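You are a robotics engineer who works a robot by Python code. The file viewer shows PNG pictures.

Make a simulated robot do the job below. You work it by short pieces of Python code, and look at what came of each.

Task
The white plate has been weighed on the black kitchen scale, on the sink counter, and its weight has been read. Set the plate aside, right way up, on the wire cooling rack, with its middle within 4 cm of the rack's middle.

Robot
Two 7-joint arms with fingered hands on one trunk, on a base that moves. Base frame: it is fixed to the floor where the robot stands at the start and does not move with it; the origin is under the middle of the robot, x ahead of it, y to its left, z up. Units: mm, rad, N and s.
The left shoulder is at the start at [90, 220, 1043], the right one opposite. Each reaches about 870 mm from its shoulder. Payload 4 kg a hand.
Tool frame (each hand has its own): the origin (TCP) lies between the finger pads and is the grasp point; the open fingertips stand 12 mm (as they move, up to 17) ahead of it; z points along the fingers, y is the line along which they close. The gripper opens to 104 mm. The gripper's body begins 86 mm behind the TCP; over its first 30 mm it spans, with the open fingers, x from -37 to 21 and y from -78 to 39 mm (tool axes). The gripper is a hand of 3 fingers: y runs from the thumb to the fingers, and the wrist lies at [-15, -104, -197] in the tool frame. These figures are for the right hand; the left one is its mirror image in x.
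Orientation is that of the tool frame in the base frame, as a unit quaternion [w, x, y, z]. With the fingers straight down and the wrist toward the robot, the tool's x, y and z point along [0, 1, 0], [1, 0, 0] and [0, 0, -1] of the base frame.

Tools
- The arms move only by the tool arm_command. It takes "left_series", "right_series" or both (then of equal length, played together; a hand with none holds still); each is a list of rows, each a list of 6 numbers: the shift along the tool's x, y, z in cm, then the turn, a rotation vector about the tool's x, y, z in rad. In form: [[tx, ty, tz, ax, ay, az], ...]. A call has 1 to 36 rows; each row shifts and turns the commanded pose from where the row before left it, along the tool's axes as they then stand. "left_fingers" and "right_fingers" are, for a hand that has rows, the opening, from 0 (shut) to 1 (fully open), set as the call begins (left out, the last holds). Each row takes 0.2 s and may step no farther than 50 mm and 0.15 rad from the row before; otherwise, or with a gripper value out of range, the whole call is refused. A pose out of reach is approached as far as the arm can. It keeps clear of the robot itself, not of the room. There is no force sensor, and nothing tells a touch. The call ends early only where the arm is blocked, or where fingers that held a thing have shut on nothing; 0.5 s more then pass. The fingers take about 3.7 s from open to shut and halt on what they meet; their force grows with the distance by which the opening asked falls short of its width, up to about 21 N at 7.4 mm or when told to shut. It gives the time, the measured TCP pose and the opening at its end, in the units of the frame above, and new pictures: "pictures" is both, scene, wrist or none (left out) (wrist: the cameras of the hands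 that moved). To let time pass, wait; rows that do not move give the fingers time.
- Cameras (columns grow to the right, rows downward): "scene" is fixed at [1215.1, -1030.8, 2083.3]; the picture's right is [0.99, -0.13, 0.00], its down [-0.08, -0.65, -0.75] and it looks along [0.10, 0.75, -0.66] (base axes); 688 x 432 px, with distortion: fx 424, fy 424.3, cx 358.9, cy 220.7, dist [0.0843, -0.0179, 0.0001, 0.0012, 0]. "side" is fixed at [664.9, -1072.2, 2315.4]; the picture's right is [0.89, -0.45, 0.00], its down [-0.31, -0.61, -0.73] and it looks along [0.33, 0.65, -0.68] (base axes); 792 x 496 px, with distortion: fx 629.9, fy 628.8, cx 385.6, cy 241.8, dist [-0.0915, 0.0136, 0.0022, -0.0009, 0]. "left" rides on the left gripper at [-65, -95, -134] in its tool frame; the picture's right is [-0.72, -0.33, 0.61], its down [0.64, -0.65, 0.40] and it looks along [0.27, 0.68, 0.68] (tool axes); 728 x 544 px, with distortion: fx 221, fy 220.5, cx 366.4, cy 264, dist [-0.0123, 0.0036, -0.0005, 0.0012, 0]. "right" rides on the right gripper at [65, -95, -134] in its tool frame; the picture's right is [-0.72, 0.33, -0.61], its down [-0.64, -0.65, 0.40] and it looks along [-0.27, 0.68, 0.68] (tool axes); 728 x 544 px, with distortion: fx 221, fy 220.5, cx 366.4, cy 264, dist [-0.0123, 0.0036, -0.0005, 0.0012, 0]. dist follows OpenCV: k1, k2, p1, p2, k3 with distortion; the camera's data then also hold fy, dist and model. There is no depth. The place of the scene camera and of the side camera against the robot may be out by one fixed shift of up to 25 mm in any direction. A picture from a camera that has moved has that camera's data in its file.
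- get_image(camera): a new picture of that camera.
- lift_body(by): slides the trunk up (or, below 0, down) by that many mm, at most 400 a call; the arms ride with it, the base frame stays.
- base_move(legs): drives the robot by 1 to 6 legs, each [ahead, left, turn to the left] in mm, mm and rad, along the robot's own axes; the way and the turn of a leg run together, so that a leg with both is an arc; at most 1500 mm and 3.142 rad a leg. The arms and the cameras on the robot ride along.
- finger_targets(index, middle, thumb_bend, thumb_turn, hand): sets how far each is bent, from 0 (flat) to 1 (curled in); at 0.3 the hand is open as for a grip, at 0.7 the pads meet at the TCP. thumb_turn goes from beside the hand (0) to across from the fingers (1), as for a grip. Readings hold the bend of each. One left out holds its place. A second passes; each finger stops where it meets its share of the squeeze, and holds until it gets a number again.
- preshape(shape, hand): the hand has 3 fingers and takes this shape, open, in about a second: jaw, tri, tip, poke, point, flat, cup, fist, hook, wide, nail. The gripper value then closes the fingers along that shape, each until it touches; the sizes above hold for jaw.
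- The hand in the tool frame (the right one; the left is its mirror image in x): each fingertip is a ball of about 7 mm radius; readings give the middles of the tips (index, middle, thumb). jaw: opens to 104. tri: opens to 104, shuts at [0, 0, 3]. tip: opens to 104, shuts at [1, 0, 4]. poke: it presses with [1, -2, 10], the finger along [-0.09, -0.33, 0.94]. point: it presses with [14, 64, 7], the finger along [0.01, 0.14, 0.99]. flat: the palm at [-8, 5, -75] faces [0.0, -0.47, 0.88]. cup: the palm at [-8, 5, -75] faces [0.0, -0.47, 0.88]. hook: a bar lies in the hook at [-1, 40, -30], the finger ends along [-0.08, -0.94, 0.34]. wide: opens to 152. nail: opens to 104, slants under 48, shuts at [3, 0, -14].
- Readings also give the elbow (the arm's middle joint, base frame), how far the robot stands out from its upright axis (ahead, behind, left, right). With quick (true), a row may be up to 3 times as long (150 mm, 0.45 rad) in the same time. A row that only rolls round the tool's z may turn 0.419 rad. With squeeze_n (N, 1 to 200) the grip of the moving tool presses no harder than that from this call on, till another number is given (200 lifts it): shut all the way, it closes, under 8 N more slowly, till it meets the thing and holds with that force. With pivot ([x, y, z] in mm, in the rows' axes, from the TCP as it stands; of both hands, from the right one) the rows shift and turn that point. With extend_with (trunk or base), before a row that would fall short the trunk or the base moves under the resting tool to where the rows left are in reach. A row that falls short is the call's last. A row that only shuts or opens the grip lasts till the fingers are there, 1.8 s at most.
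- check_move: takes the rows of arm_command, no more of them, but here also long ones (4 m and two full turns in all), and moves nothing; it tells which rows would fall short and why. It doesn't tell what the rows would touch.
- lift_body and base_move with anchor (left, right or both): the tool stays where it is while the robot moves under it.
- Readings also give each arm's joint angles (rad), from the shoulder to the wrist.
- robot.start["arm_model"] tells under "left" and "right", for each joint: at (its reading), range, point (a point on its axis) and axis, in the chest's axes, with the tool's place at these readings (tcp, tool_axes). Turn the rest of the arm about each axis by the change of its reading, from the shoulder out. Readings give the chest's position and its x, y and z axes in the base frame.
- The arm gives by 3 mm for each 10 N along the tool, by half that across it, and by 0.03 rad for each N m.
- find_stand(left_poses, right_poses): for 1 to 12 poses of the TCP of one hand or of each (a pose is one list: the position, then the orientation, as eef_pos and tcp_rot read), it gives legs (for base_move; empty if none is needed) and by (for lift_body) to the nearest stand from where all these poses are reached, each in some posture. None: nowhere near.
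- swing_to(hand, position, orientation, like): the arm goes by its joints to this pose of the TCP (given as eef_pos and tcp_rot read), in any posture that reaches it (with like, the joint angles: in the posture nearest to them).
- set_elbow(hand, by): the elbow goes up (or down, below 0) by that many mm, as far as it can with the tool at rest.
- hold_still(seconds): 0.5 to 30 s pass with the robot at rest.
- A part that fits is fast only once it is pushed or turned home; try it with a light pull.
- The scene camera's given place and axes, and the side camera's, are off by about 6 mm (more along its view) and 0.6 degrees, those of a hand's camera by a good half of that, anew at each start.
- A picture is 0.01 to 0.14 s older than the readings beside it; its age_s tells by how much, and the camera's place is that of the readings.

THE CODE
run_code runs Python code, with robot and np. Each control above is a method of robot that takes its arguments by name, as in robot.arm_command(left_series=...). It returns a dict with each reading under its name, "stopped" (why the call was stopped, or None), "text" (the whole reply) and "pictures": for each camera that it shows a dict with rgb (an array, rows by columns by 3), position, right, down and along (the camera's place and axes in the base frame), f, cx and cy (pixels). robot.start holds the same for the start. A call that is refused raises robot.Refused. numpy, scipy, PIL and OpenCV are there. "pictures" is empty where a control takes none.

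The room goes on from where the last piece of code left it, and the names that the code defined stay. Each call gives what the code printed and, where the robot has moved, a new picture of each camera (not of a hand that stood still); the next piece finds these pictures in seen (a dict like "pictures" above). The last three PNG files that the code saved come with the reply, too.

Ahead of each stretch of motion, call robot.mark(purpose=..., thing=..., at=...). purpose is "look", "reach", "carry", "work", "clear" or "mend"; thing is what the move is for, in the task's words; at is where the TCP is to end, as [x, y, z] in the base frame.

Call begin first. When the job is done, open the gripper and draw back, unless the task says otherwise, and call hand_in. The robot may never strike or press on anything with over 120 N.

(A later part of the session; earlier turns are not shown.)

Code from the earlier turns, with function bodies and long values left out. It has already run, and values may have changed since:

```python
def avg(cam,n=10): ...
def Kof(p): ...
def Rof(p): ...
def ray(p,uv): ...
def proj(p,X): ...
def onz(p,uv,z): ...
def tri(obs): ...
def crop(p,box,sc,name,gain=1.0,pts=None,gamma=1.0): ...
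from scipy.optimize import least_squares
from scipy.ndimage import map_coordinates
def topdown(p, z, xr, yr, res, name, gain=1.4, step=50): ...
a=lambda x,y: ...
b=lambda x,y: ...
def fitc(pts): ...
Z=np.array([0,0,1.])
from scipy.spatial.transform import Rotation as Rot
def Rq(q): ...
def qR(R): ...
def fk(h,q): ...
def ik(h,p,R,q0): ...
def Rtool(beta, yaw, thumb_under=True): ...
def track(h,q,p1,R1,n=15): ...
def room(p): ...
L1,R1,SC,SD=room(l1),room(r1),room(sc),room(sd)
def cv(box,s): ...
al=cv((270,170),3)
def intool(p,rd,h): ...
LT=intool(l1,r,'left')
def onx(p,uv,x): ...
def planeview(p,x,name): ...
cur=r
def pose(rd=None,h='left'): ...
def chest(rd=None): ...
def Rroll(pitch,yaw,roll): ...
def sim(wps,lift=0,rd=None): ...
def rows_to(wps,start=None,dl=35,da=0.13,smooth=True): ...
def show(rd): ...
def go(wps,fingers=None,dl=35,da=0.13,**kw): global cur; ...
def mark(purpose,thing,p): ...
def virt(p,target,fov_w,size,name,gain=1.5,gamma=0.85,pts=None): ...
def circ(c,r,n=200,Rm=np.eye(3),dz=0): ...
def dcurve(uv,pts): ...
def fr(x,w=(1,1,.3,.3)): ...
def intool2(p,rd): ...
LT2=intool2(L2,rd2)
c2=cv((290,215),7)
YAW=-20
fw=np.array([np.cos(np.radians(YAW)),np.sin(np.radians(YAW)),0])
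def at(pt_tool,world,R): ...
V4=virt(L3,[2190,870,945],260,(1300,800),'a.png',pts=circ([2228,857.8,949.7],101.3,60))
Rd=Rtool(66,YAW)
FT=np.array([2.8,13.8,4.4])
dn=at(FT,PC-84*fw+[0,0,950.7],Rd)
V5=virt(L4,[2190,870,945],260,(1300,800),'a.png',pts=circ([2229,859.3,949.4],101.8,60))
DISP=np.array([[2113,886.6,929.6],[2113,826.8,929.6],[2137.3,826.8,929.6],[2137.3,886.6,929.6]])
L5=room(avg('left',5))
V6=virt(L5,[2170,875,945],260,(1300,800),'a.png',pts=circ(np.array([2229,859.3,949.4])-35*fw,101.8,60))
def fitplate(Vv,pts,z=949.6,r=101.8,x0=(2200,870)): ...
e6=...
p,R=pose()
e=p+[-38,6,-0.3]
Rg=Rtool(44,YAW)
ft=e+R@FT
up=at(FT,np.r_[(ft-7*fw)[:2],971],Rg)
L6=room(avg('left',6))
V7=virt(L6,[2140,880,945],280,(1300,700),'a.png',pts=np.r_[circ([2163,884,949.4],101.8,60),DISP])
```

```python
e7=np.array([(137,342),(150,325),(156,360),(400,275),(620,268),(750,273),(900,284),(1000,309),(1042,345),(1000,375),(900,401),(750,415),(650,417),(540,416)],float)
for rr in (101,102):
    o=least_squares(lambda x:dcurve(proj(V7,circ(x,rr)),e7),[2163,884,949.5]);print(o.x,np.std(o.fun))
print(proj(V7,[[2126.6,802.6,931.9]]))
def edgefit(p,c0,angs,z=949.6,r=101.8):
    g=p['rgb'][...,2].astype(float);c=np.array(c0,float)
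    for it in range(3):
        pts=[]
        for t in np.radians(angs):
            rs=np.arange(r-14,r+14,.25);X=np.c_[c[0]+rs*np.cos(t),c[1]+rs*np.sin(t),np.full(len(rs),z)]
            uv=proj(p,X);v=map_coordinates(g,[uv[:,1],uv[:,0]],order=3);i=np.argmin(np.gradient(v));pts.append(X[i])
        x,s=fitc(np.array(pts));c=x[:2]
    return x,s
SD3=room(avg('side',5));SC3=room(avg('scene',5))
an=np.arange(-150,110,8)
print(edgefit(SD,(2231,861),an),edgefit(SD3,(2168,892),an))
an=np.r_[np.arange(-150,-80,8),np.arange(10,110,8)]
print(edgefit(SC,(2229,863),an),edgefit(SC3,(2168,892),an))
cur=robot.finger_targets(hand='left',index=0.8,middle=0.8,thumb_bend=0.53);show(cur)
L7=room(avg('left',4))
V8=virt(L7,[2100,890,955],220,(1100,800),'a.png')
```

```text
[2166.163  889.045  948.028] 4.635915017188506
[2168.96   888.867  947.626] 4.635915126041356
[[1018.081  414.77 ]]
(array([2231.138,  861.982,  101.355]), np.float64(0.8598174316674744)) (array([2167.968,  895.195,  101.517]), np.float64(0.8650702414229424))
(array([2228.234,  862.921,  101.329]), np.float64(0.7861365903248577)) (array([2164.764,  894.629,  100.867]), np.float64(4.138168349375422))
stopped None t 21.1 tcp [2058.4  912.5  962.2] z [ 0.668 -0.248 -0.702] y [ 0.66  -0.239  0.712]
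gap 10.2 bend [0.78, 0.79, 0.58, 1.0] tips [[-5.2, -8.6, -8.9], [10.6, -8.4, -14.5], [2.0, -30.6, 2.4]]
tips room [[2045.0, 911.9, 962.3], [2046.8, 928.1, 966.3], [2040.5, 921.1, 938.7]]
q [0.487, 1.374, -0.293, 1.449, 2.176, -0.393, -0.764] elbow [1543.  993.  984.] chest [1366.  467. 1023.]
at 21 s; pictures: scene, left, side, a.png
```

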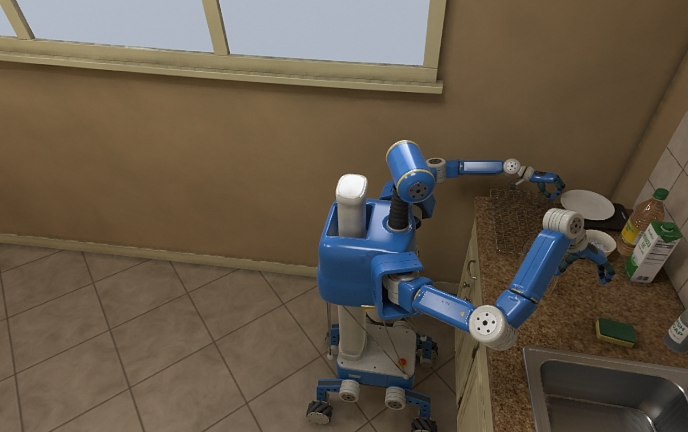

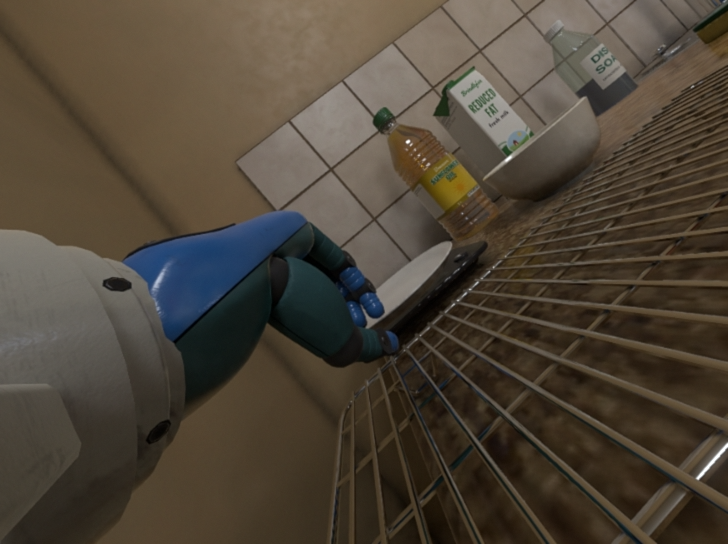

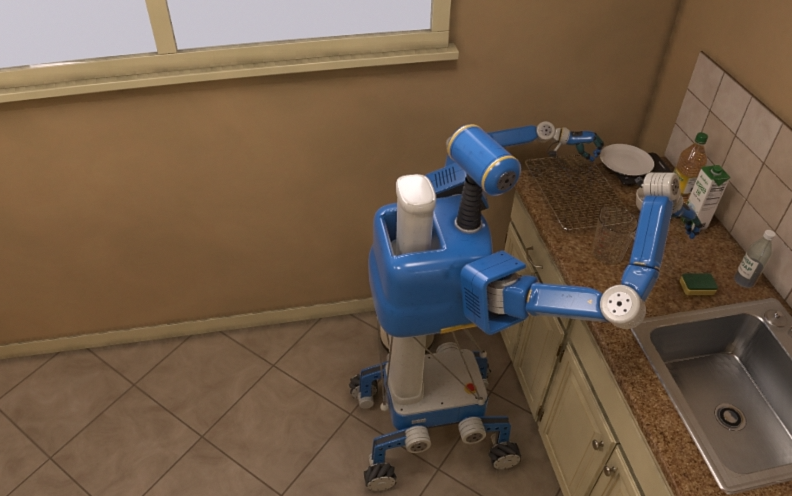

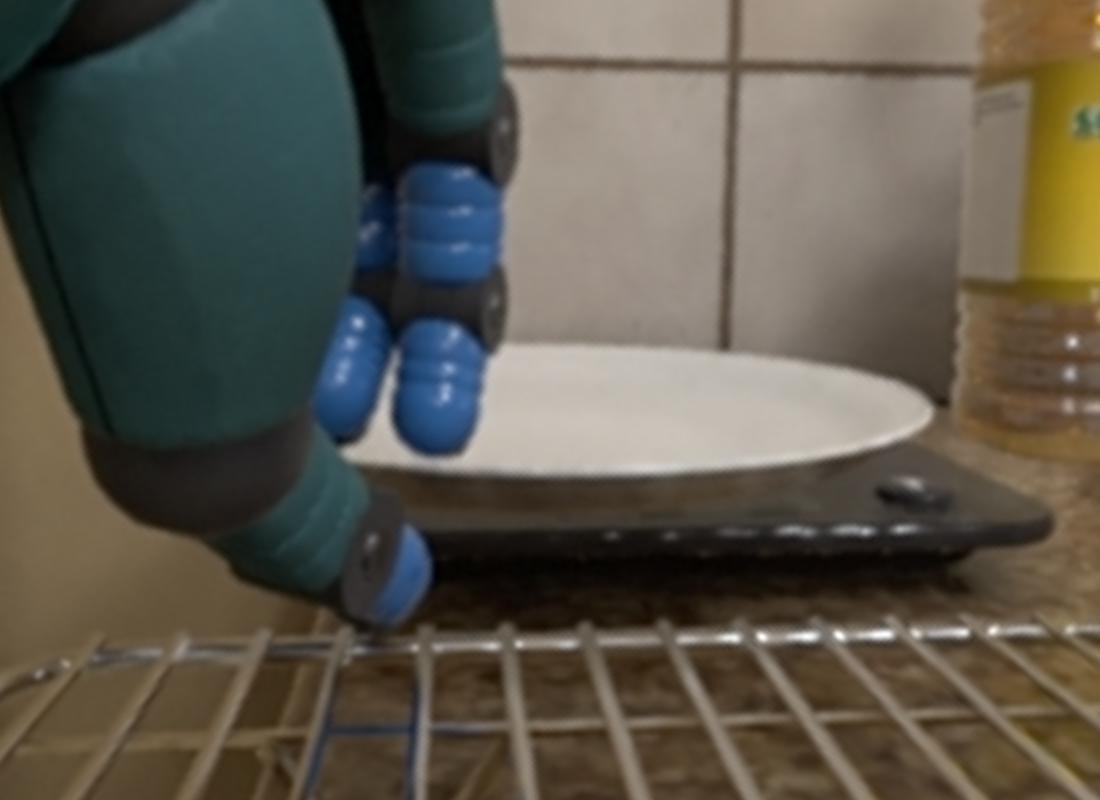

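```python
YAW=-17
fw=np.array([np.cos(np.radians(YAW)),np.sin(np.radians(YAW)),0]);lt=np.cross(Z,fw)
PC=np.array([2166.3,890.5,0])
def Rgrip(beta,yaw,roll):
    ax=np.array([0,np.sin(np.radians(12)),np.cos(np.radians(12))])
    return Rtool(beta,yaw)@Rot.from_rotvec(ax*np.radians(roll)).as_matrix()
Rg=Rgrip(42,YAW,-6)
pre=at([2,-37,2.4],PC-120*fw+[0,0,938.5],Rg)
def rel(rd=None):
    rd=rd or cur;p,R=pose(rd);T=np.array(rd['left_fingertips'])@R.T+p-PC
    print('r,lat,z',np.c_[-T@fw,T@lt,T[:,2]].round(1).tolist())
print(pre,pose()[0]);T=np.array(cur['left_fingertips'])@Rg.T+pre-PC;print(np.c_[-T@fw,T@lt,T[:,2]])
go([(pre,Rg)],dl=9,da=0.07)
cur=robot.finger_targets(hand='left',index=0.87,middle=0.835,thumb_bend=0.48);show(cur);rel()
L8=room(avg('left',5));rd8=cur
V9=virt(L8,[2100,890,950],200,(1100,800),'a.png',pts=np.r_[circ([2166.3,890.5,949.5],101.6,60),[[2126.6,802.6,931.9]]])
crop(L8,(290,235,420,395),7,'b.png',2.5,gamma=.8)
```

```text
[2074.057  920.632  967.609] [2058.417  912.512  962.2  ]
[[109.1    -4.011 967.675]
 [113.958  11.844 970.134]
 [115.735   0.654 943.226]]
3 rows
stopped None t 22.3 tcp [2073.   920.6  969.1] z [ 0.706 -0.243 -0.665] y [ 0.666 -0.094  0.74 ]
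gap 10.9 bend [0.8, 0.8, 0.58, 1.0] tips [[-5.4, -11.8, -14.8], [10.1, -10.4, -16.0], [2.0, -30.6, 2.4]]
tips room [[2053.4, 920.1, 970.7], [2057.2, 935.2, 971.1], [2054.8, 924.8, 944.7]]
q [0.534, 1.4, -0.394, 1.45, 2.143, -0.241, -0.6] elbow [1546.  994.  993.] chest [1367.  467. 1023.]
stopped None t 23.5 tcp [2073.5  920.4  969.1] z [ 0.706 -0.243 -0.665] y [ 0.666 -0.094  0.74 ]
gap 24.6 bend [0.87, 0.83, 0.41, 1.0] tips [[-3.9, -15.2, -30.7], [9.1, -12.2, -23.1], [2.8, -36.4, 3.4]]
tips room [[2040.7, 925.6, 978.6], [2051.3, 936.0, 974.6], [2052.3, 925.7, 939.6]]
q [0.538, 1.398, -0.394, 1.449, 2.142, -0.243, -0.6] elbow [1548.  994.  991.] chest [1366.  467. 1023.]
r,lat,z [[130.3, -3.2, 978.6], [123.3, 9.9, 974.6], [119.3, 0.4, 939.6]]
at 24 s; pictures: scene, left, side, a.png, b.png
```

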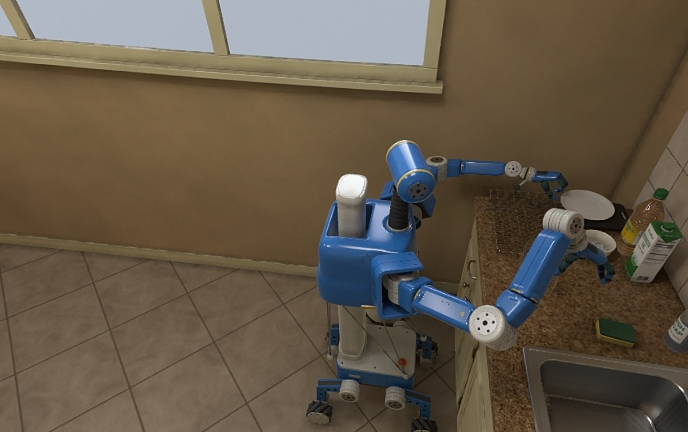

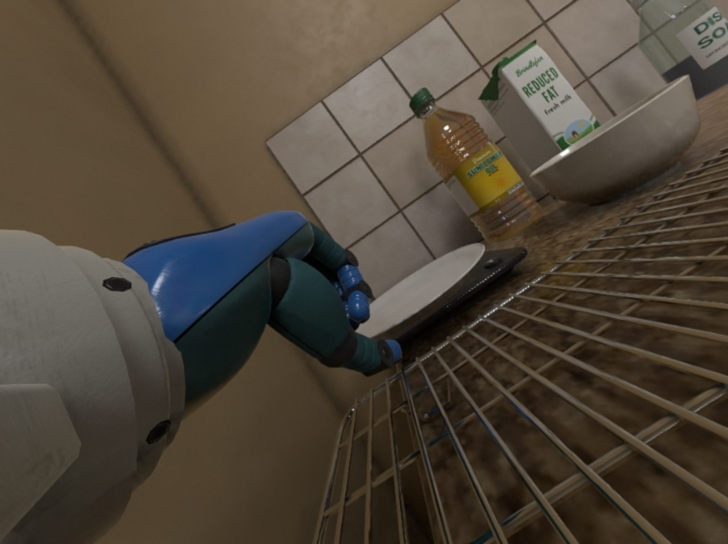

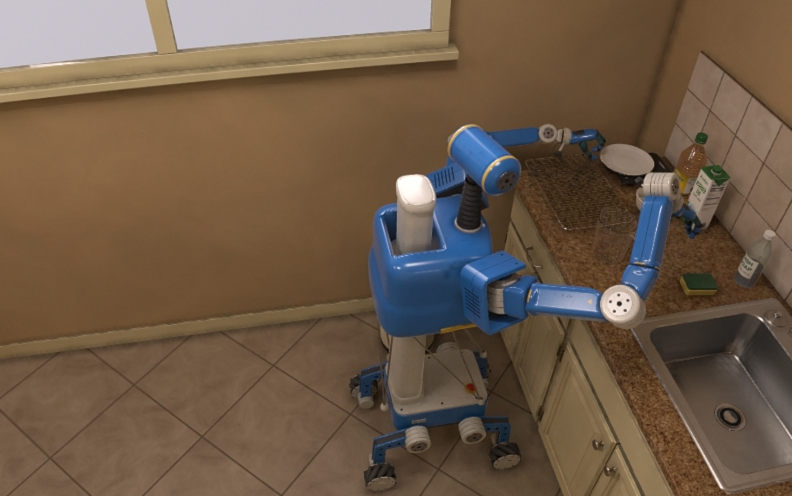

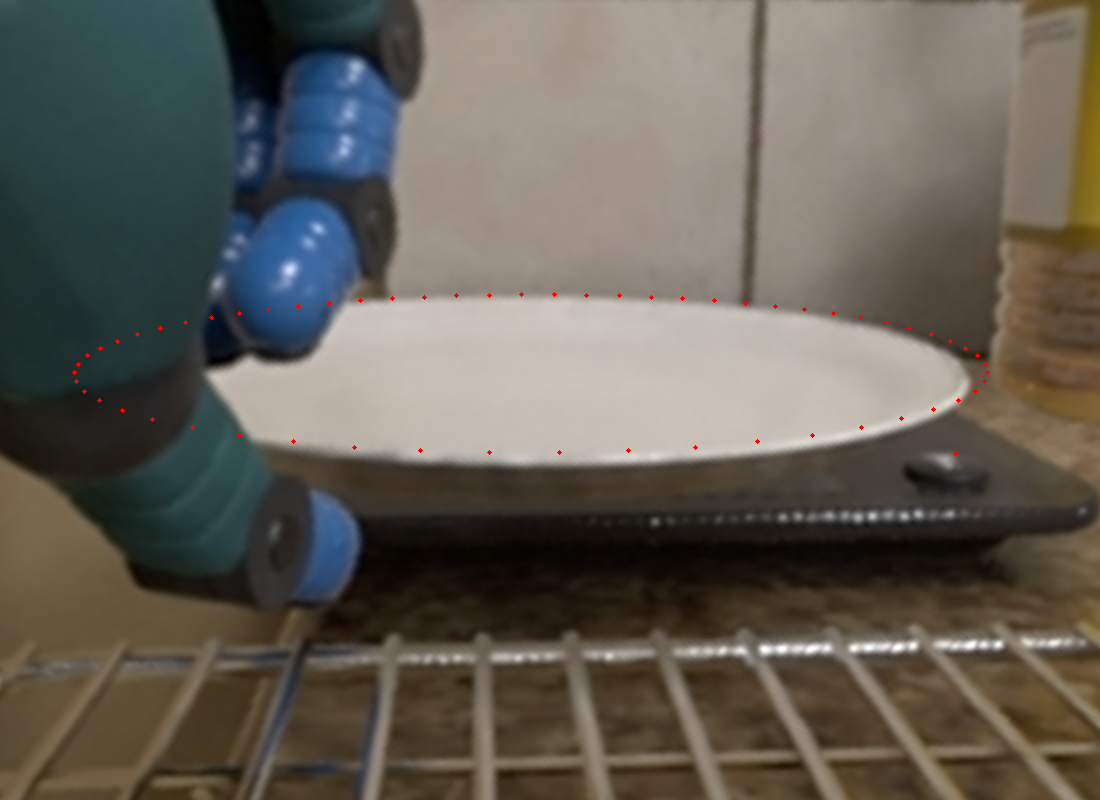

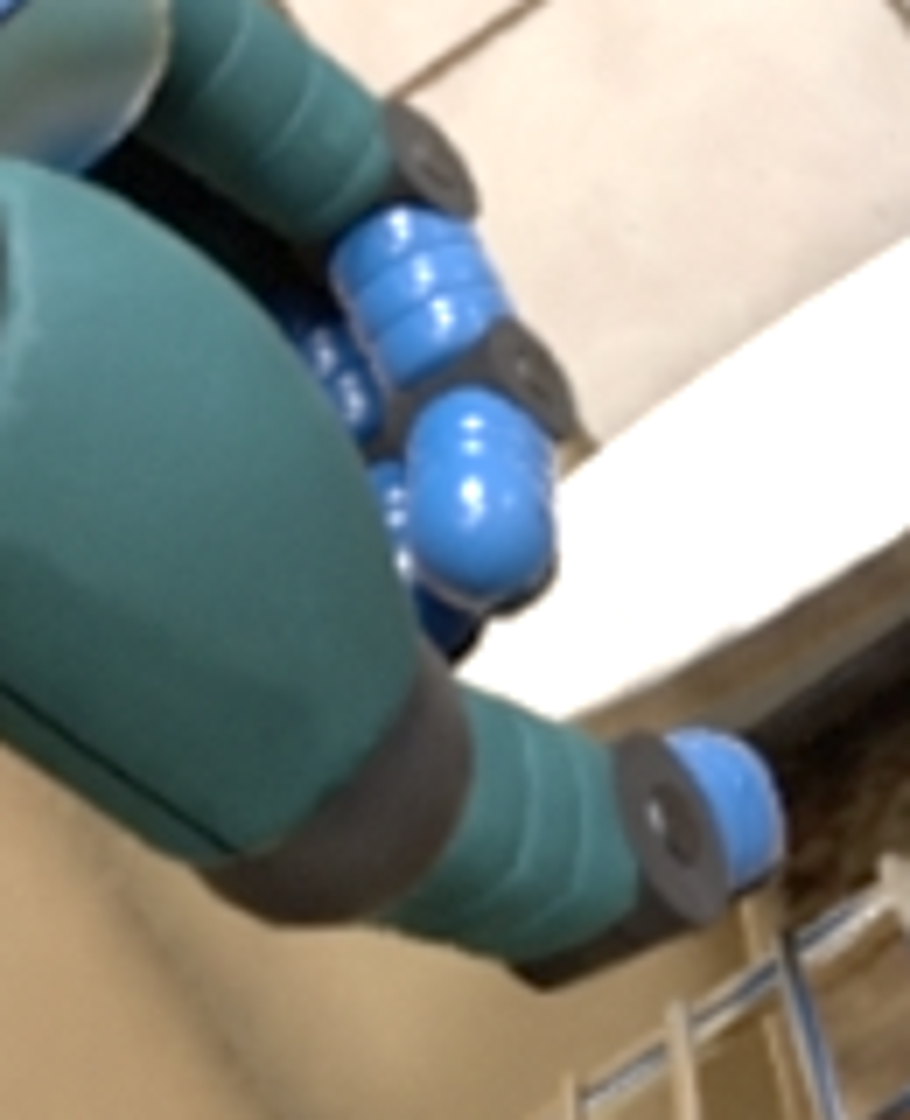

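```python
LT8=intool2(L8,rd8);c8=cv((290,235),7)
print((proj(LT8,rd8['left_fingertips'])-[290,235]+.5)*7)
for n,q,xs in [('t ip disc',(672,828),(-5,-6.5)),('t ip',(640,850),(2.5,)),('t mcp',(345,800),(2,0)),('i dip disc',(532,380),(-12,-13)),('i pip disc',(430,165),(-16,-17))]:
    print(n,[onx(LT8,c8(*q),x).round(1) for x in xs])
print('jaw',onx(LT2,c2(664,826),-8.5),onx(LT,al(383,582),-8.5))
cur=robot.finger_targets(hand='left',index=0.82,middle=0.818);show(cur);rel()
```

```text
[[475.666 500.979]
 [422.867 575.71 ]
 [714.48  804.323]]
t ip disc [array([ -5. , -46.9, -21.7]), array([ -6.5, -48.2, -24.6])]
t ip [array([  2.5, -43.7, -14.5])]
t mcp [array([  2. , -45.1, -52.2]), array([  0. , -46.7, -54.7])]
i dip disc [array([-12. ,  -4.8, -26.4]), array([-13. ,  -6.6, -28.4])]
i pip disc [array([-16. ,  17.3, -36.2]), array([-17. ,  14.9, -38.3])]
jaw [ -8.5   -32.761 -16.667] [ -8.5   -52.816 -20.147]
stopped None t 24.5 tcp [2073.5  920.4  969.1] z [ 0.706 -0.243 -0.665] y [ 0.666 -0.094  0.74 ]
gap 17.0 bend [0.82, 0.81, 0.41, 1.0] tips [[-3.6, -14.1, -20.2], [9.5, -10.7, -18.4], [2.8, -36.4, 3.4]]
tips room [[2049.0, 923.2, 972.4], [2055.7, 935.1, 972.5], [2052.3, 925.7, 939.6]]
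q [0.538, 1.398, -0.394, 1.449, 2.142, -0.243, -0.6] elbow [1548.  994.  991.] chest [1366.  467. 1023.]
r,lat,z [[121.8, -3.0, 972.4], [118.8, 10.3, 972.5], [119.3, 0.4, 939.6]]
at 25 s; pictures: scene, left, side
```

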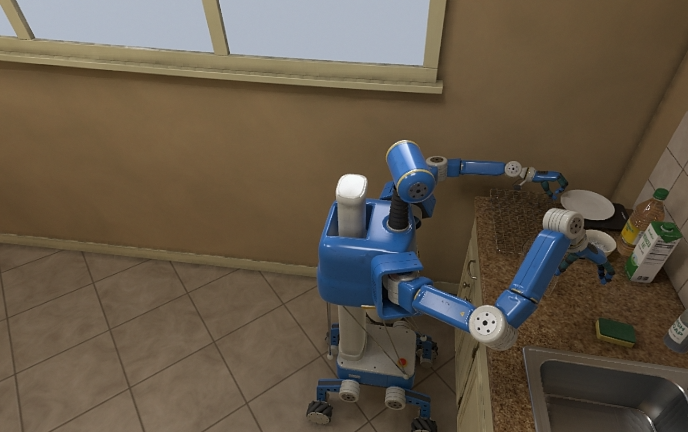

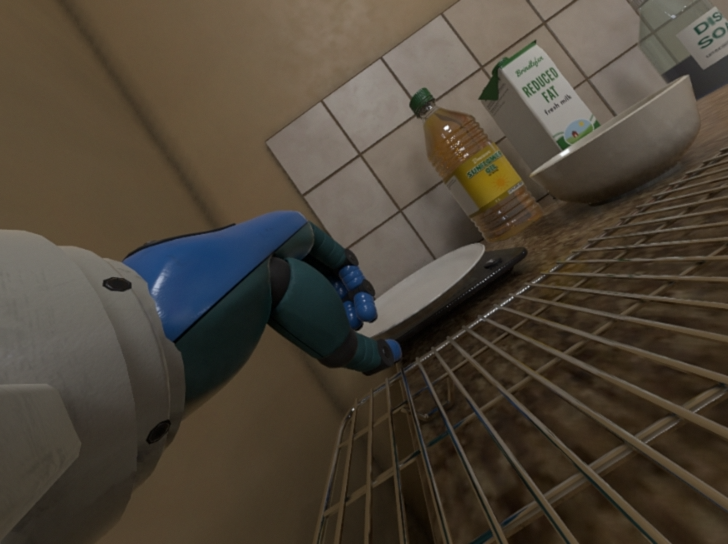

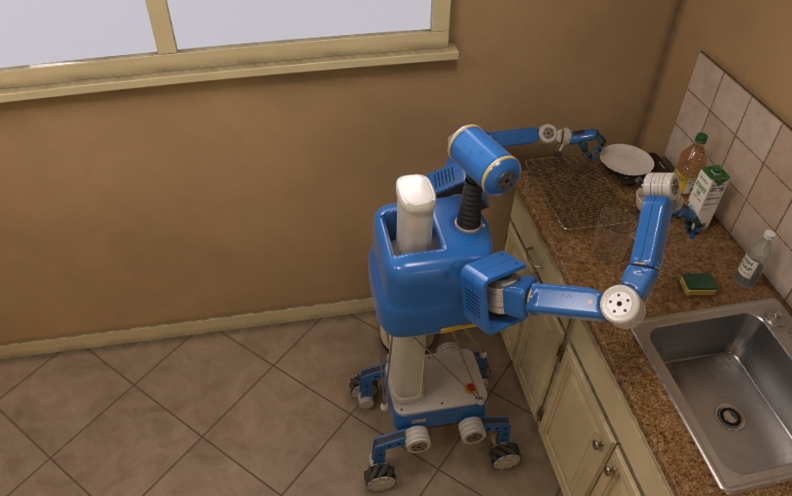

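```python
TT=np.array([2.8,-36.4,3.4])
g1=at(TT,PC-101*fw+6*lt+[0,0,932],Rg); g2=at(TT,PC-86.3*fw+9*lt+[0,0,922.3],Rg)
mark("reach","white plate",g2)
go([(g1,Rg,10),(g2,Rg,6)]);rel()
L9=room(avg('left',5));rd9=cur
V10=virt(L9,[2100,890,945],180,(1100,800),'a.png',pts=np.r_[circ([2166.3,890.5,949.5],101.6,60),[[2126.6,802.6,931.9]]],gain=1.8)
```

```text
6 rows
stopped None t 26.2 tcp [2109.5  919.   951.2] z [ 0.705 -0.24  -0.667] y [ 0.665 -0.101  0.74 ]
gap 16.7 bend [0.82, 0.81, 0.41, 1.0] tips [[-4.6, -14.7, -19.5], [9.5, -10.7, -18.4], [2.8, -36.4, 3.4]]
tips room [[2084.8, 920.7, 953.7], [2091.7, 933.7, 954.7], [2088.4, 924.6, 921.8]]
q [0.644, 1.265, -0.429, 1.3, 2.086, -0.298, -0.663] elbow [1583.  973.  972.] chest [1367.  467. 1023.]
r,lat,z [[86.7, 5.1, 953.7], [83.9, 19.5, 954.7], [84.5, 9.8, 921.8]]
at 26 s; pictures: scene, left, side, a.png
```

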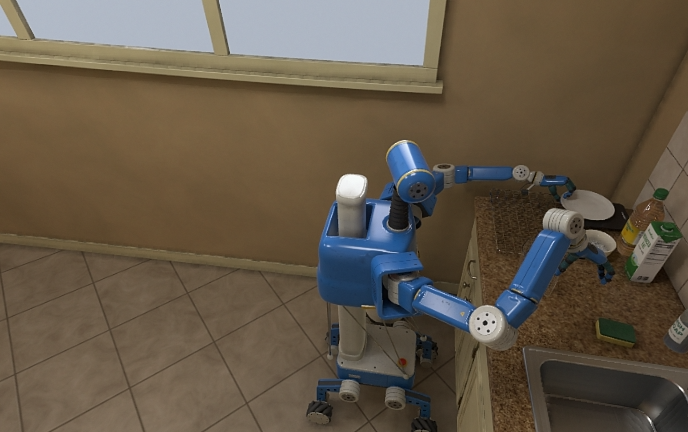

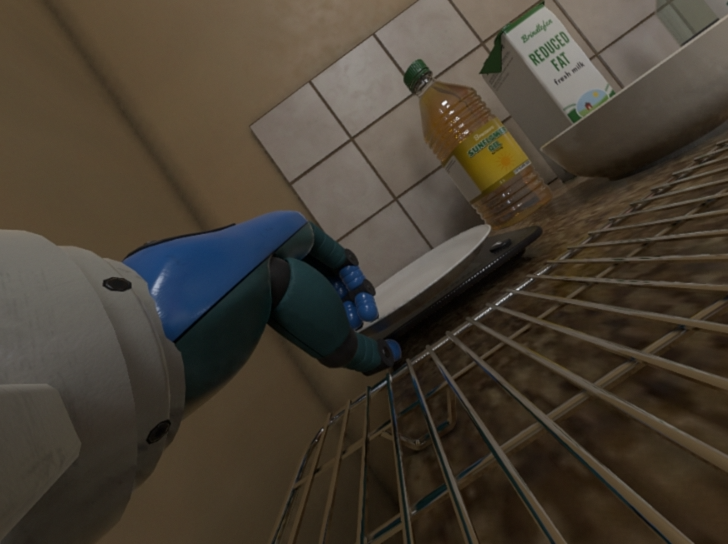

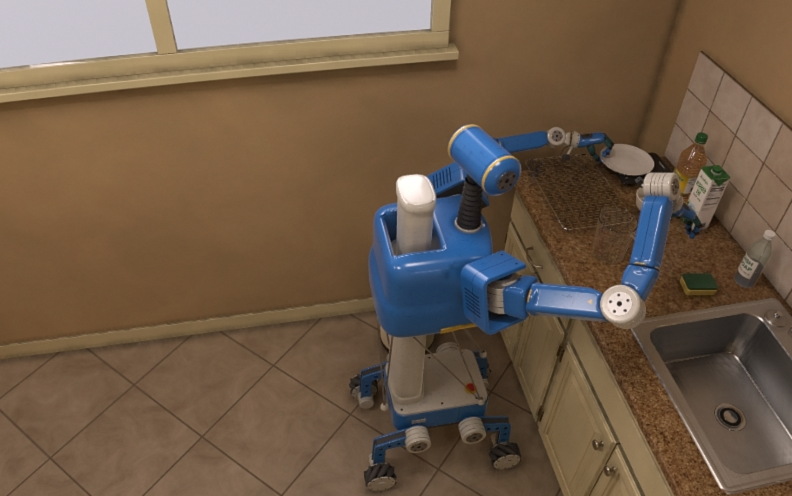

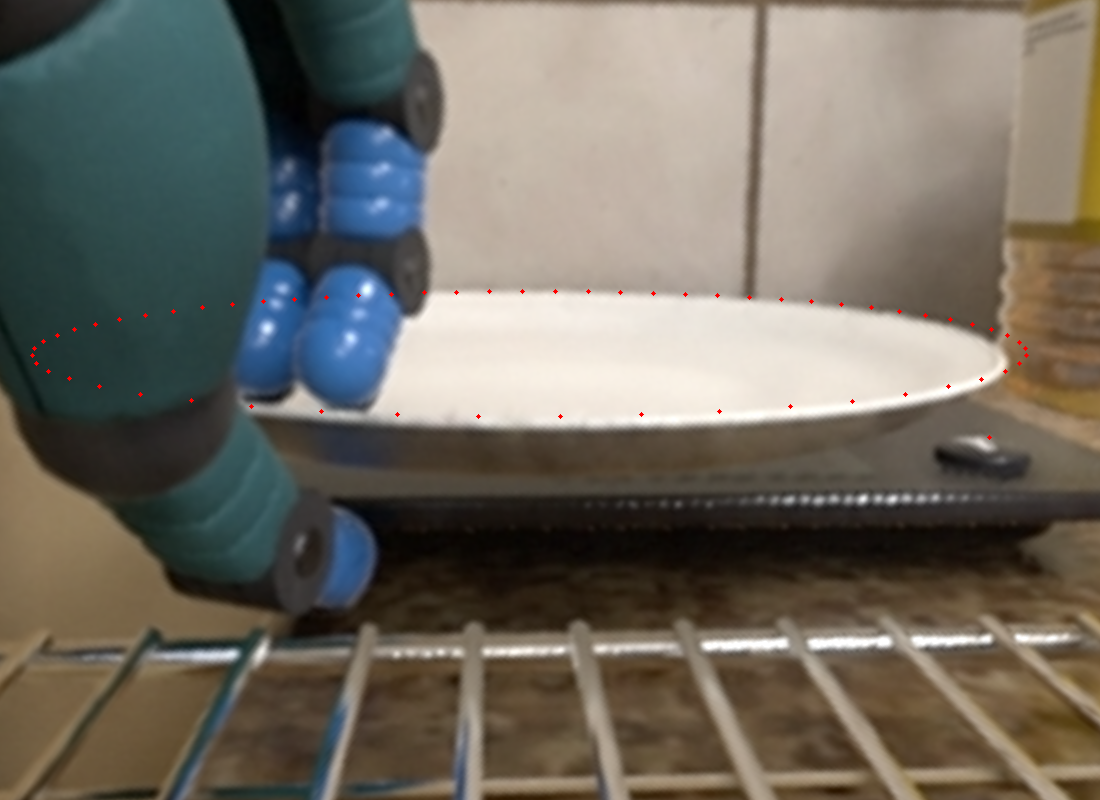

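```python
p,R=pose()
go([(p-2.3*fw,R)]);rel()
cur=robot.finger_targets(hand='left',thumb_bend=0.62);show(cur);rel()
L10=room(avg('left',5));rd10=cur
V11=virt(L10,[2100,890,945],180,(1100,800),'a.png',pts=np.r_[circ([2166.3,890.5,949.5],101.6,60),[[2126.6,802.6,931.9]]],gain=1.8)
```

```text
1 rows
stopped None t 26.9 tcp [2107.2  919.8  951.3] z [ 0.705 -0.24  -0.668] y [ 0.666 -0.1    0.739]
gap 16.7 bend [0.82, 0.81, 0.41, 1.0] tips [[-4.6, -14.7, -19.5], [9.5, -10.7, -18.4], [2.8, -36.4, 3.4]]
tips room [[2082.5, 921.5, 953.9], [2089.4, 934.4, 954.8], [2086.0, 925.3, 921.9]]
q [0.637, 1.271, -0.426, 1.309, 2.087, -0.298, -0.661] elbow [1577.  977.  974.] chest [1367.  467. 1023.]
r,lat,z [[89.2, 5.1, 953.9], [86.4, 19.5, 954.8], [86.9, 9.8, 921.9]]
stopped None t 29.0 tcp [2106.9  919.6  952.2] z [ 0.702 -0.238 -0.671] y [ 0.67  -0.099  0.736]
gap 13.5 bend [0.82, 0.79, 0.68, 1.0] tips [[-3.6, -12.6, -18.5], [10.0, -7.7, -14.7], [13.4, -21.4, 1.8]]
tips room [[2084.6, 921.8, 955.7], [2093.9, 933.5, 955.5], [2097.1, 934.2, 934.0]]
q [0.642, 1.274, -0.429, 1.307, 2.086, -0.298, -0.654] elbow [1579.  977.  976.] chest [1367.  467. 1023.]
r,lat,z [[87.2, 6.0, 955.7], [81.8, 19.9, 955.5], [79.0, 21.6, 934.0]]
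at 29 s; pictures: scene, left, side, a.png
```

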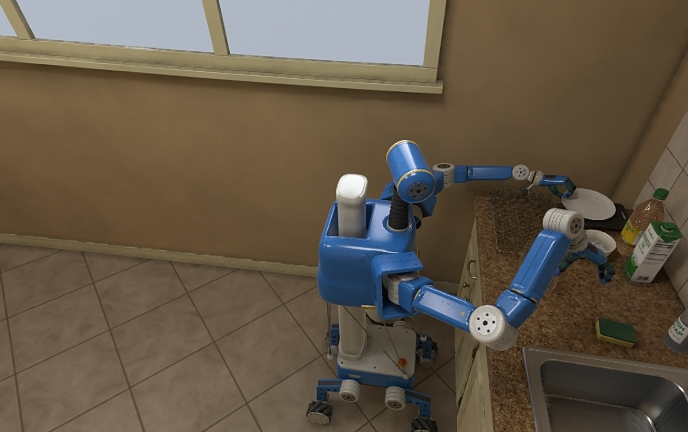

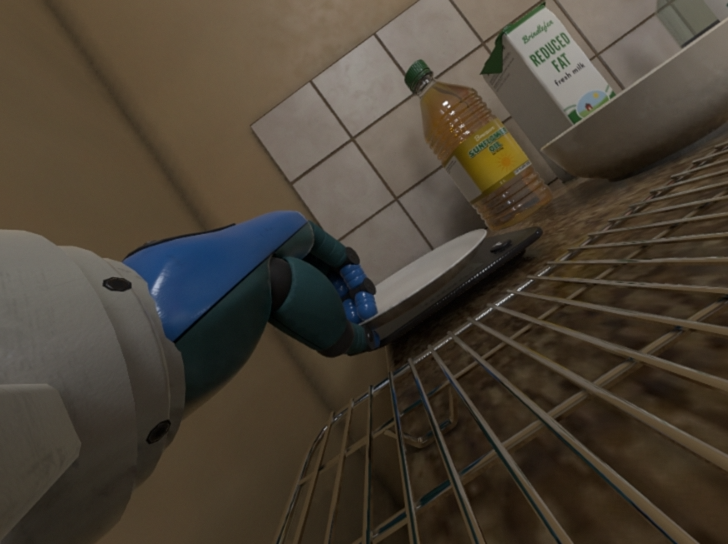

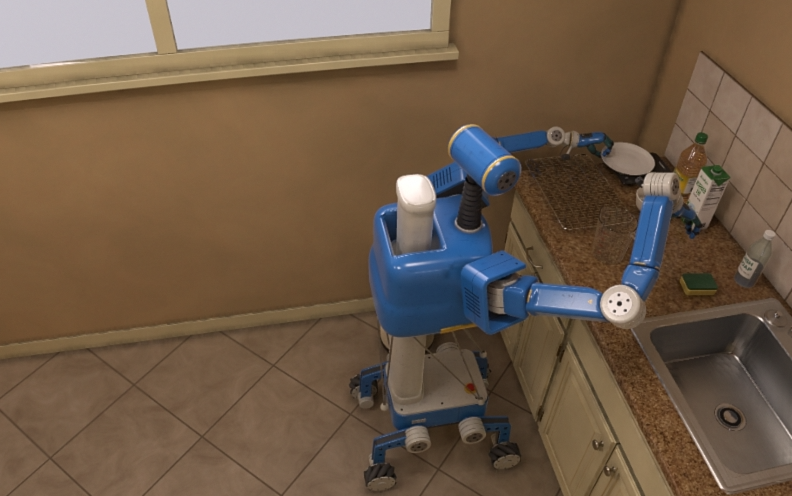

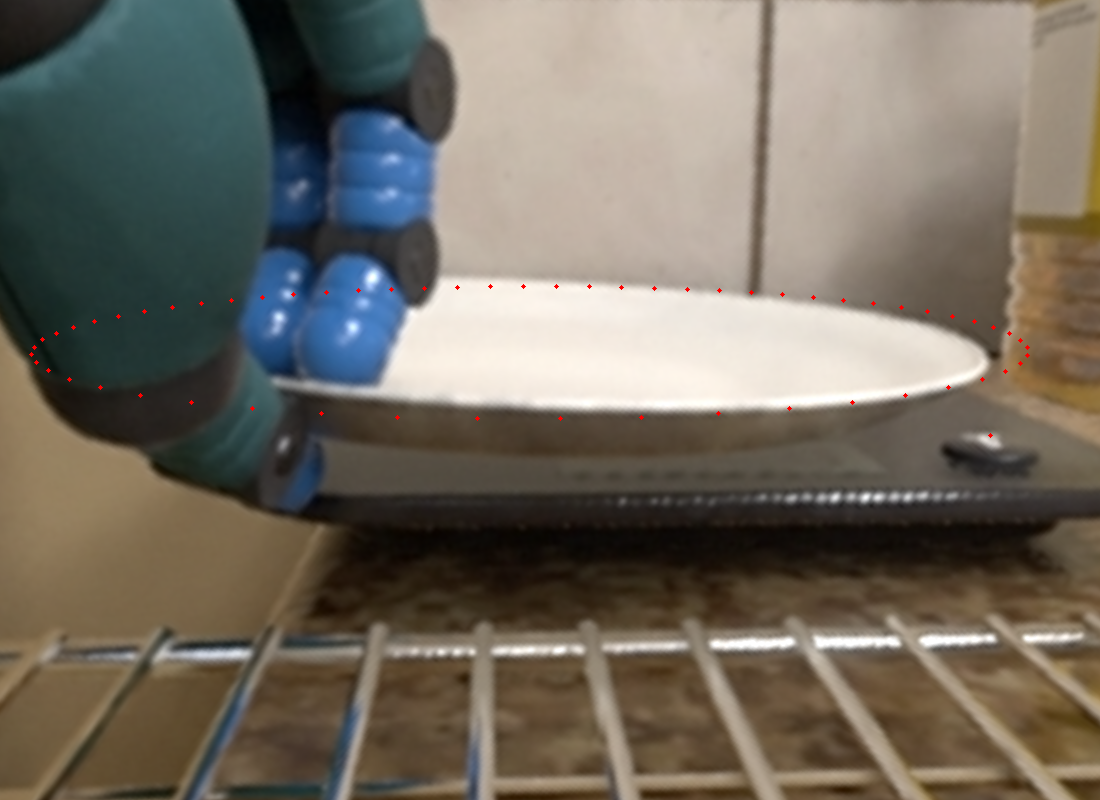

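```python
g=robot.get_image(camera='left');print(g['text'])
crop(L10,(290,235,420,395),7,'b.png',2.8,gamma=.75)
SD4=room(avg('side',5));SC4=room(avg('scene',5))
e11=np.array([(440,277),(550,279),(700,290),(800,301),(900,321),(960,342),(988,366),(950,387),(870,402),(750,411),(600,414),(500,412),(400,405),(300,395)],float)
def edges(p,c,angs,Rm=np.eye(3),r=101.5,w=16):
    g=p['rgb'][...,2].astype(float);out=[]
    for t in np.radians(angs):
        rs=np.arange(r-w,r+w,.25);X=np.array(c)+np.c_[rs*np.cos(t),rs*np.sin(t),0*rs]@Rm.T
        uv=proj(p,X);v=map_coordinates(g,[uv[:,1],uv[:,0]],order=3);out.append(uv[np.argmin(np.gradient(v))])
    return np.array(out)
def fit5(obs,x0):
    def f(x):
        Rm=Rot.from_rotvec([x[3],x[4],0]).as_matrix()
        return np.concatenate([dcurve(proj(p,circ(x[:3]+off,101.6,Rm=Rm)),e)/s for p,e,s,off in obs])
    o=least_squares(f,x0,loss='soft_l1',x_scale=[1,1,1,.01,.01]);return o.x[:3].round(1),np.degrees(o.x[3:]).round(1),np.std(o.fun).round(2)
es=edges(SD4,[2168,899,951],np.arange(-150,110,8))
print(fit5([(V11,e11,6,np.zeros(3)),(SD4,es,.5,np.array([2,2,0]))],[2166,896,950,0,0]))
crop(SC4,(520,160,630,230),10,'a.png',1.8)
crop(SD4,(560,115,670,190),10,'c.png',1.8)
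```

```text
taken
(array([2170.5,  896.4,  950.6]), array([ 2.1, -0.5]), np.float64(0.81))
at 29 s; pictures: b.png, a.png, c.png
```

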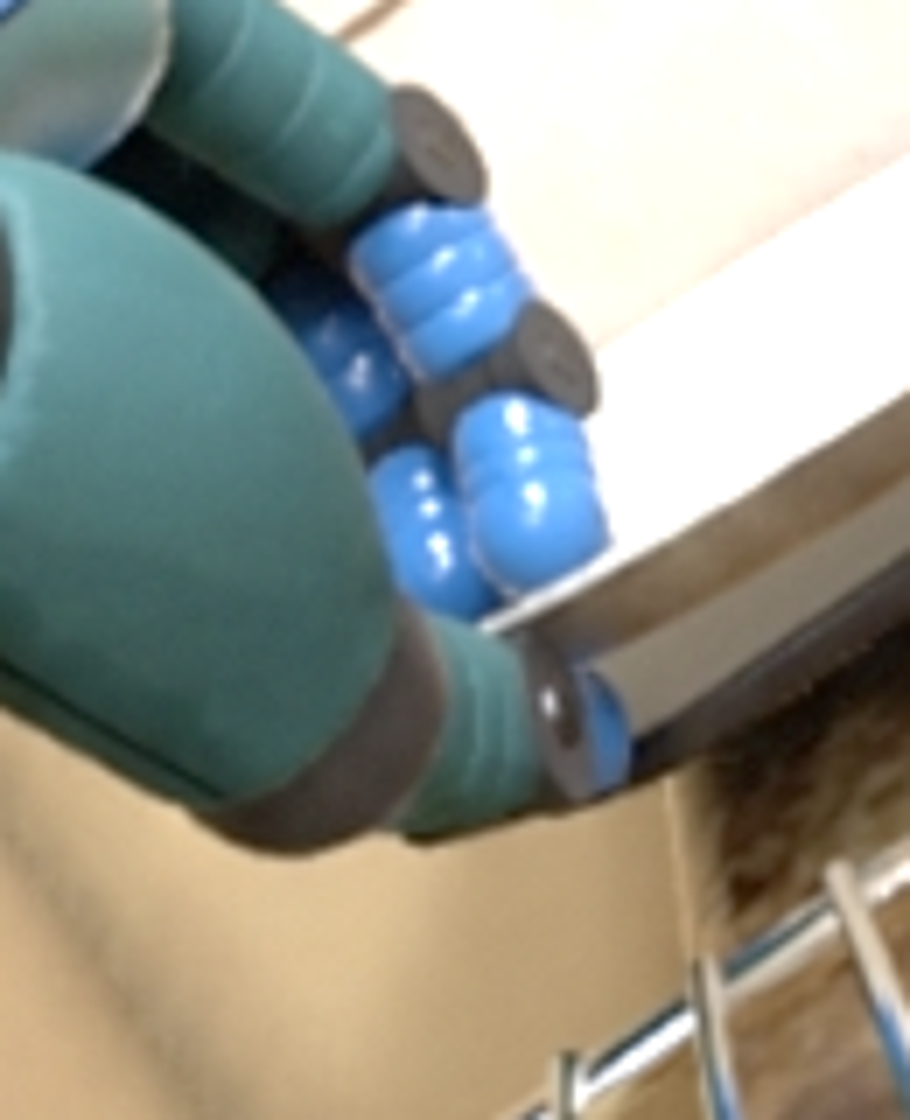

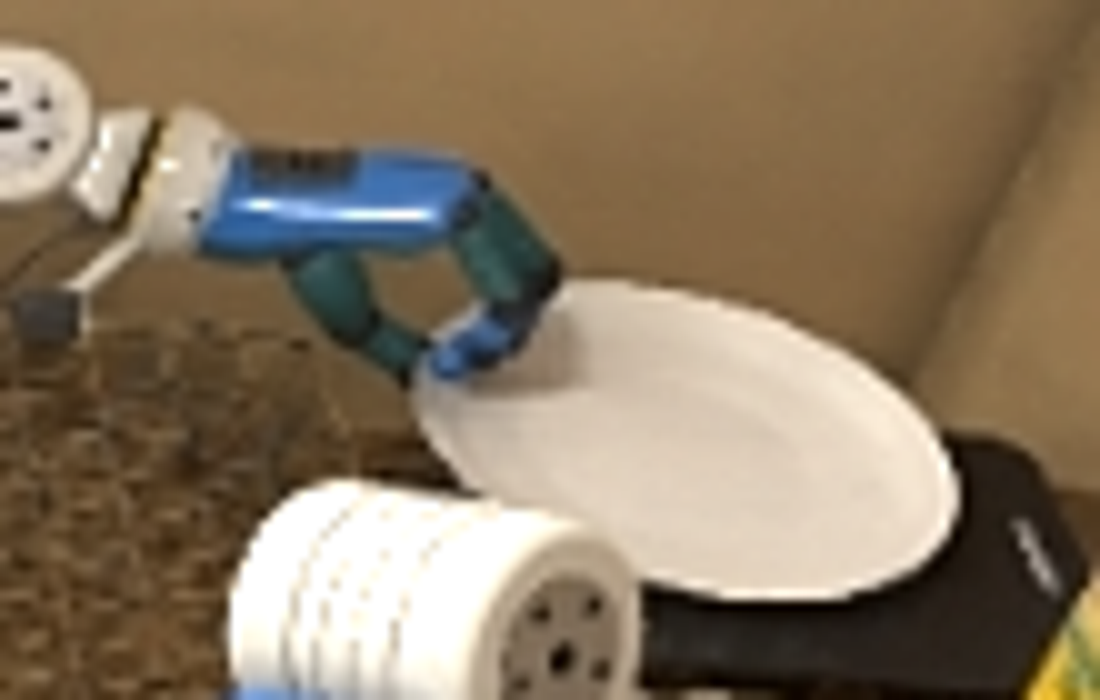

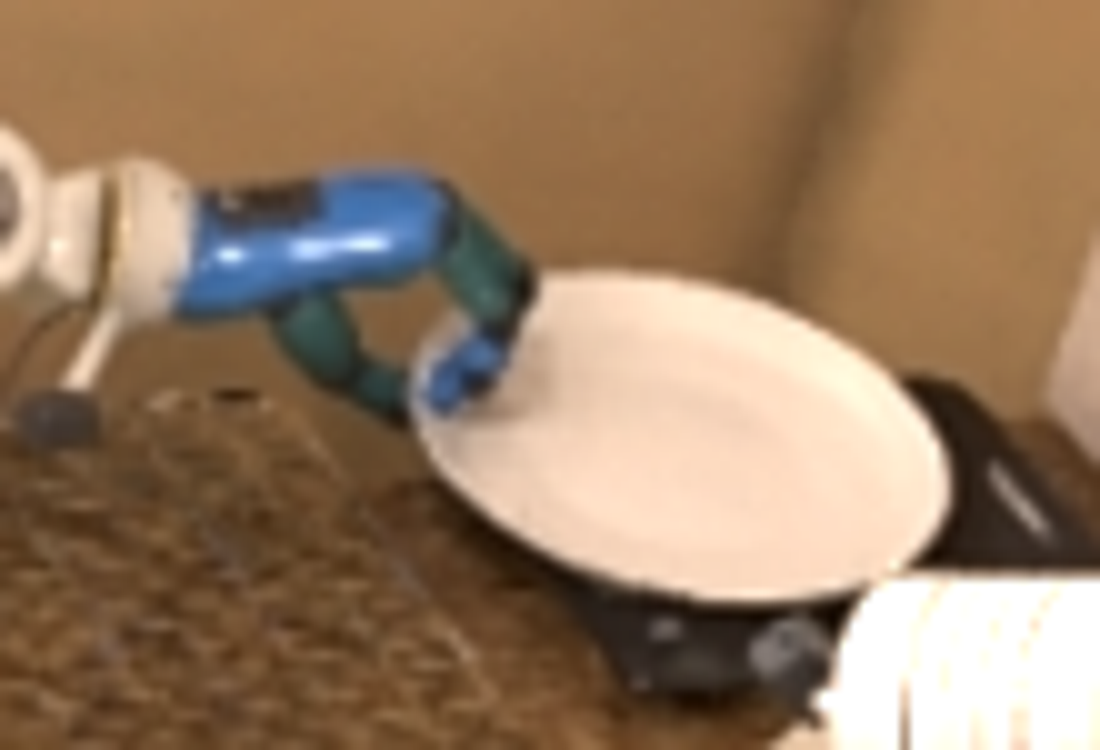

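```python
p,R=pose()
mark("mend","white plate",p+[-9,-3,0])
go([(p+[-9,-3,0],R)],dl=5);rel()
cur=robot.finger_targets(hand='left',thumb_bend=0.5,index=0.832,middle=0.84);show(cur);rel()
L11=room(avg('left',5));rd11=cur
V12=virt(L11,[2100,890,945],180,(1100,800),'a.png',pts=np.r_[circ([2161,893,949.5],101.6,60),[[2126.6,802.6,931.9]]],gain=1.8)
SD5=room(avg('side',5));print(edgefit(SD5,(2163,895),np.arange(-150,110,8)))
```

```text
2 rows
stopped None t 29.9 tcp [2098.2  917.2  951.5] z [ 0.703 -0.239 -0.67 ] y [ 0.669 -0.099  0.737]
gap 14.4 bend [0.82, 0.81, 0.69, 1.0] tips [[-5.0, -12.8, -17.5], [9.8, -9.0, -19.5], [13.4, -21.4, 1.8]]
tips room [[2076.2, 917.8, 954.2], [2080.9, 932.2, 957.0], [2088.4, 931.8, 933.3]]
q [0.607, 1.306, -0.431, 1.361, 2.084, -0.267, -0.621] elbow [1570.  984.  977.] chest [1367.  467. 1023.]
r,lat,z [[94.2, -0.2, 954.2], [93.9, 14.9, 957.0], [86.5, 16.7, 933.3]]
stopped None t 31.3 tcp [2097.7  916.8  951.8] z [ 0.705 -0.237 -0.668] y [ 0.666 -0.101  0.739]
gap 17.0 bend [0.83, 0.84, 0.43, 1.0] tips [[-3.2, -14.9, -21.0], [10.3, -12.7, -25.9], [12.5, -31.0, 0.8]]
tips room [[2072.2, 920.2, 955.1], [2073.5, 934.2, 958.8], [2080.7, 931.8, 927.3]]
q [0.607, 1.306, -0.428, 1.361, 2.084, -0.269, -0.627] elbow [1570.  986.  977.] chest [1367.  467. 1023.]
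r,lat,z [[98.7, 0.9, 955.1], [101.5, 14.7, 958.8], [94.0, 14.5, 927.3]]
(array([2163.021,  900.234,  100.594]), np.float64(2.898820942555272))
at 31 s; pictures: scene, left, side, a.png
```

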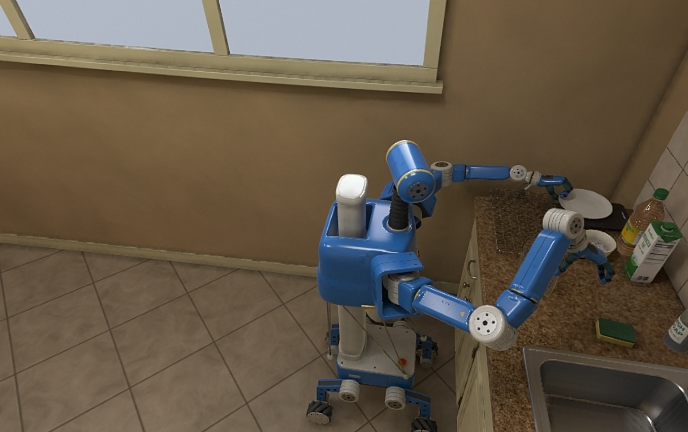

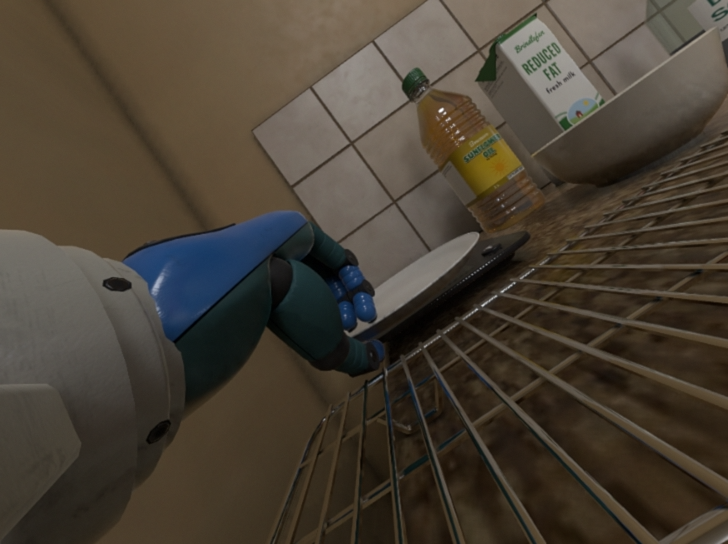

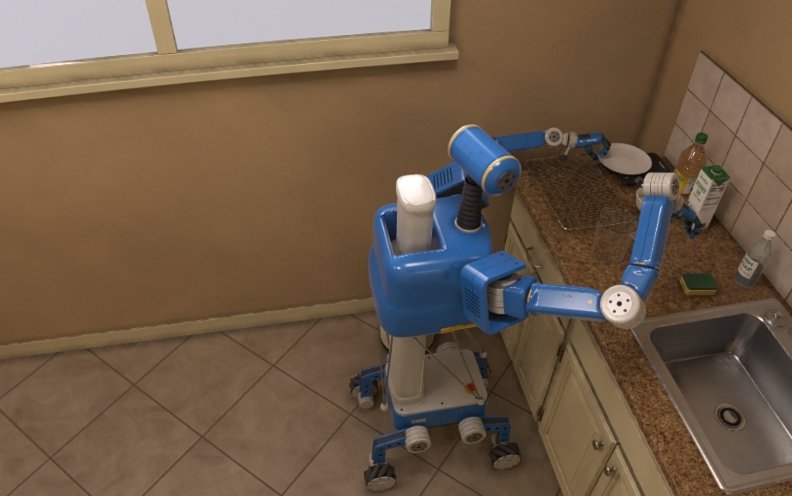

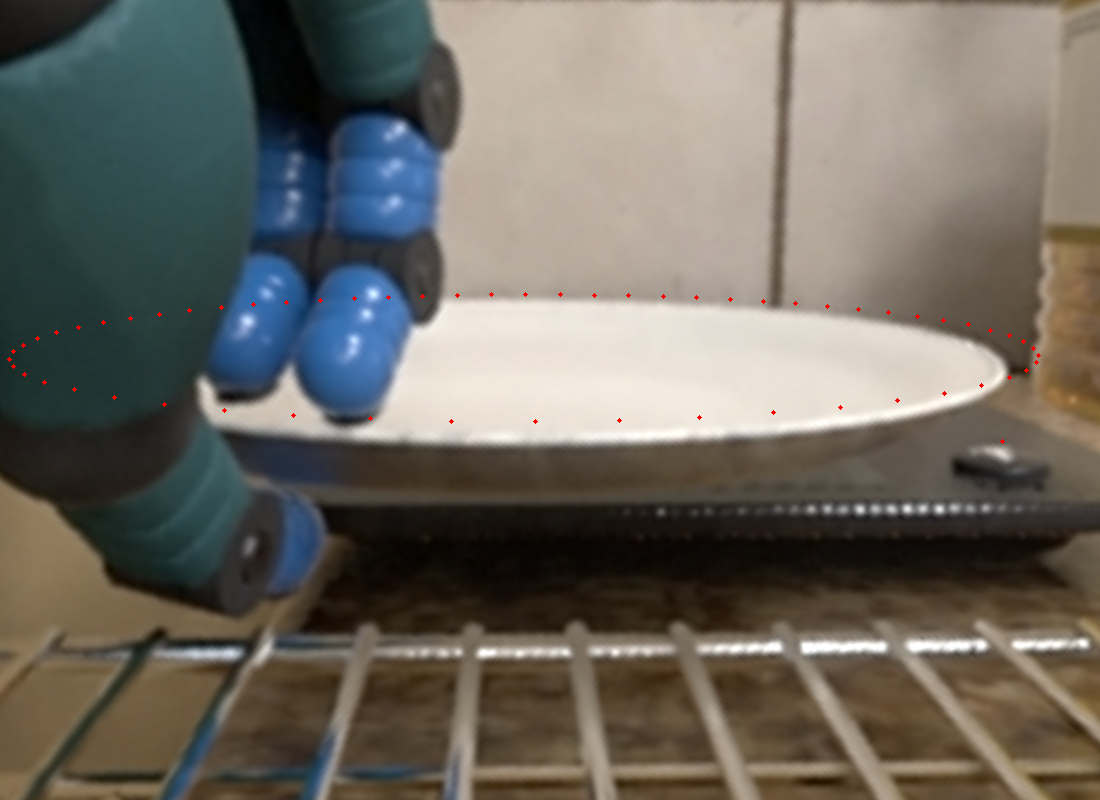

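```python
cur=robot.finger_targets(hand='left',thumb_turn=0.97,thumb_bend=0.51);show(cur);rel()
e12=np.array([(450,298),(600,299),(750,307),(850,317),(940,335),(990,354),(1008,375),(980,397),(900,418),(800,434),(650,444),(500,446),(400,443),(300,436),(230,428)],float)
es=edges(SD5,[2163,900,949.6],np.arange(-140,110,8))
print(fit5([(V12,e12,6,np.zeros(3)),(SD5,es,.5,np.array([2,2,0]))],[2160,896,950,0,0]))
e10=np.array([(440,292),(600,292),(750,299),(850,308),(940,326),(990,343),(1008,360),(980,382),(900,404),(800,418),(650,428),(500,430),(400,427),(300,420)],float)
es=edges(SD3,[2168,895,949.6],np.arange(-140,110,8))
print(fit5([(V10,e10,6,np.zeros(3)),(SD3,es,.5,np.array([2,2,0]))],[2160,896,950,0,0]))
```

```text
stopped None t 32.6 tcp [2098.1  917.   952.3] z [ 0.707 -0.235 -0.667] y [ 0.665 -0.1    0.74 ]
gap 14.4 bend [0.83, 0.84, 0.45, 1.0] tips [[-3.2, -14.9, -21.0], [10.3, -12.7, -25.9], [-5.4, -31.6, 2.5]]
tips room [[2072.6, 920.4, 955.6], [2073.8, 934.4, 959.3], [2077.5, 914.4, 927.7]]
q [0.607, 1.306, -0.426, 1.36, 2.084, -0.271, -0.628] elbow [1570.  986.  977.] chest [1367.  467. 1023.]
r,lat,z [[98.4, 1.2, 955.6], [101.3, 14.9, 959.3], [91.9, -3.1, 927.7]]
(array([2160. ,  900.1,  948. ]), array([ 0.4, -0.7]), np.float64(1.15))
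(array([2166.5,  894. ,  948.5]), array([ 0. , -0.4]), np.float64(0.3))
at 33 s; pictures: scene, side
```

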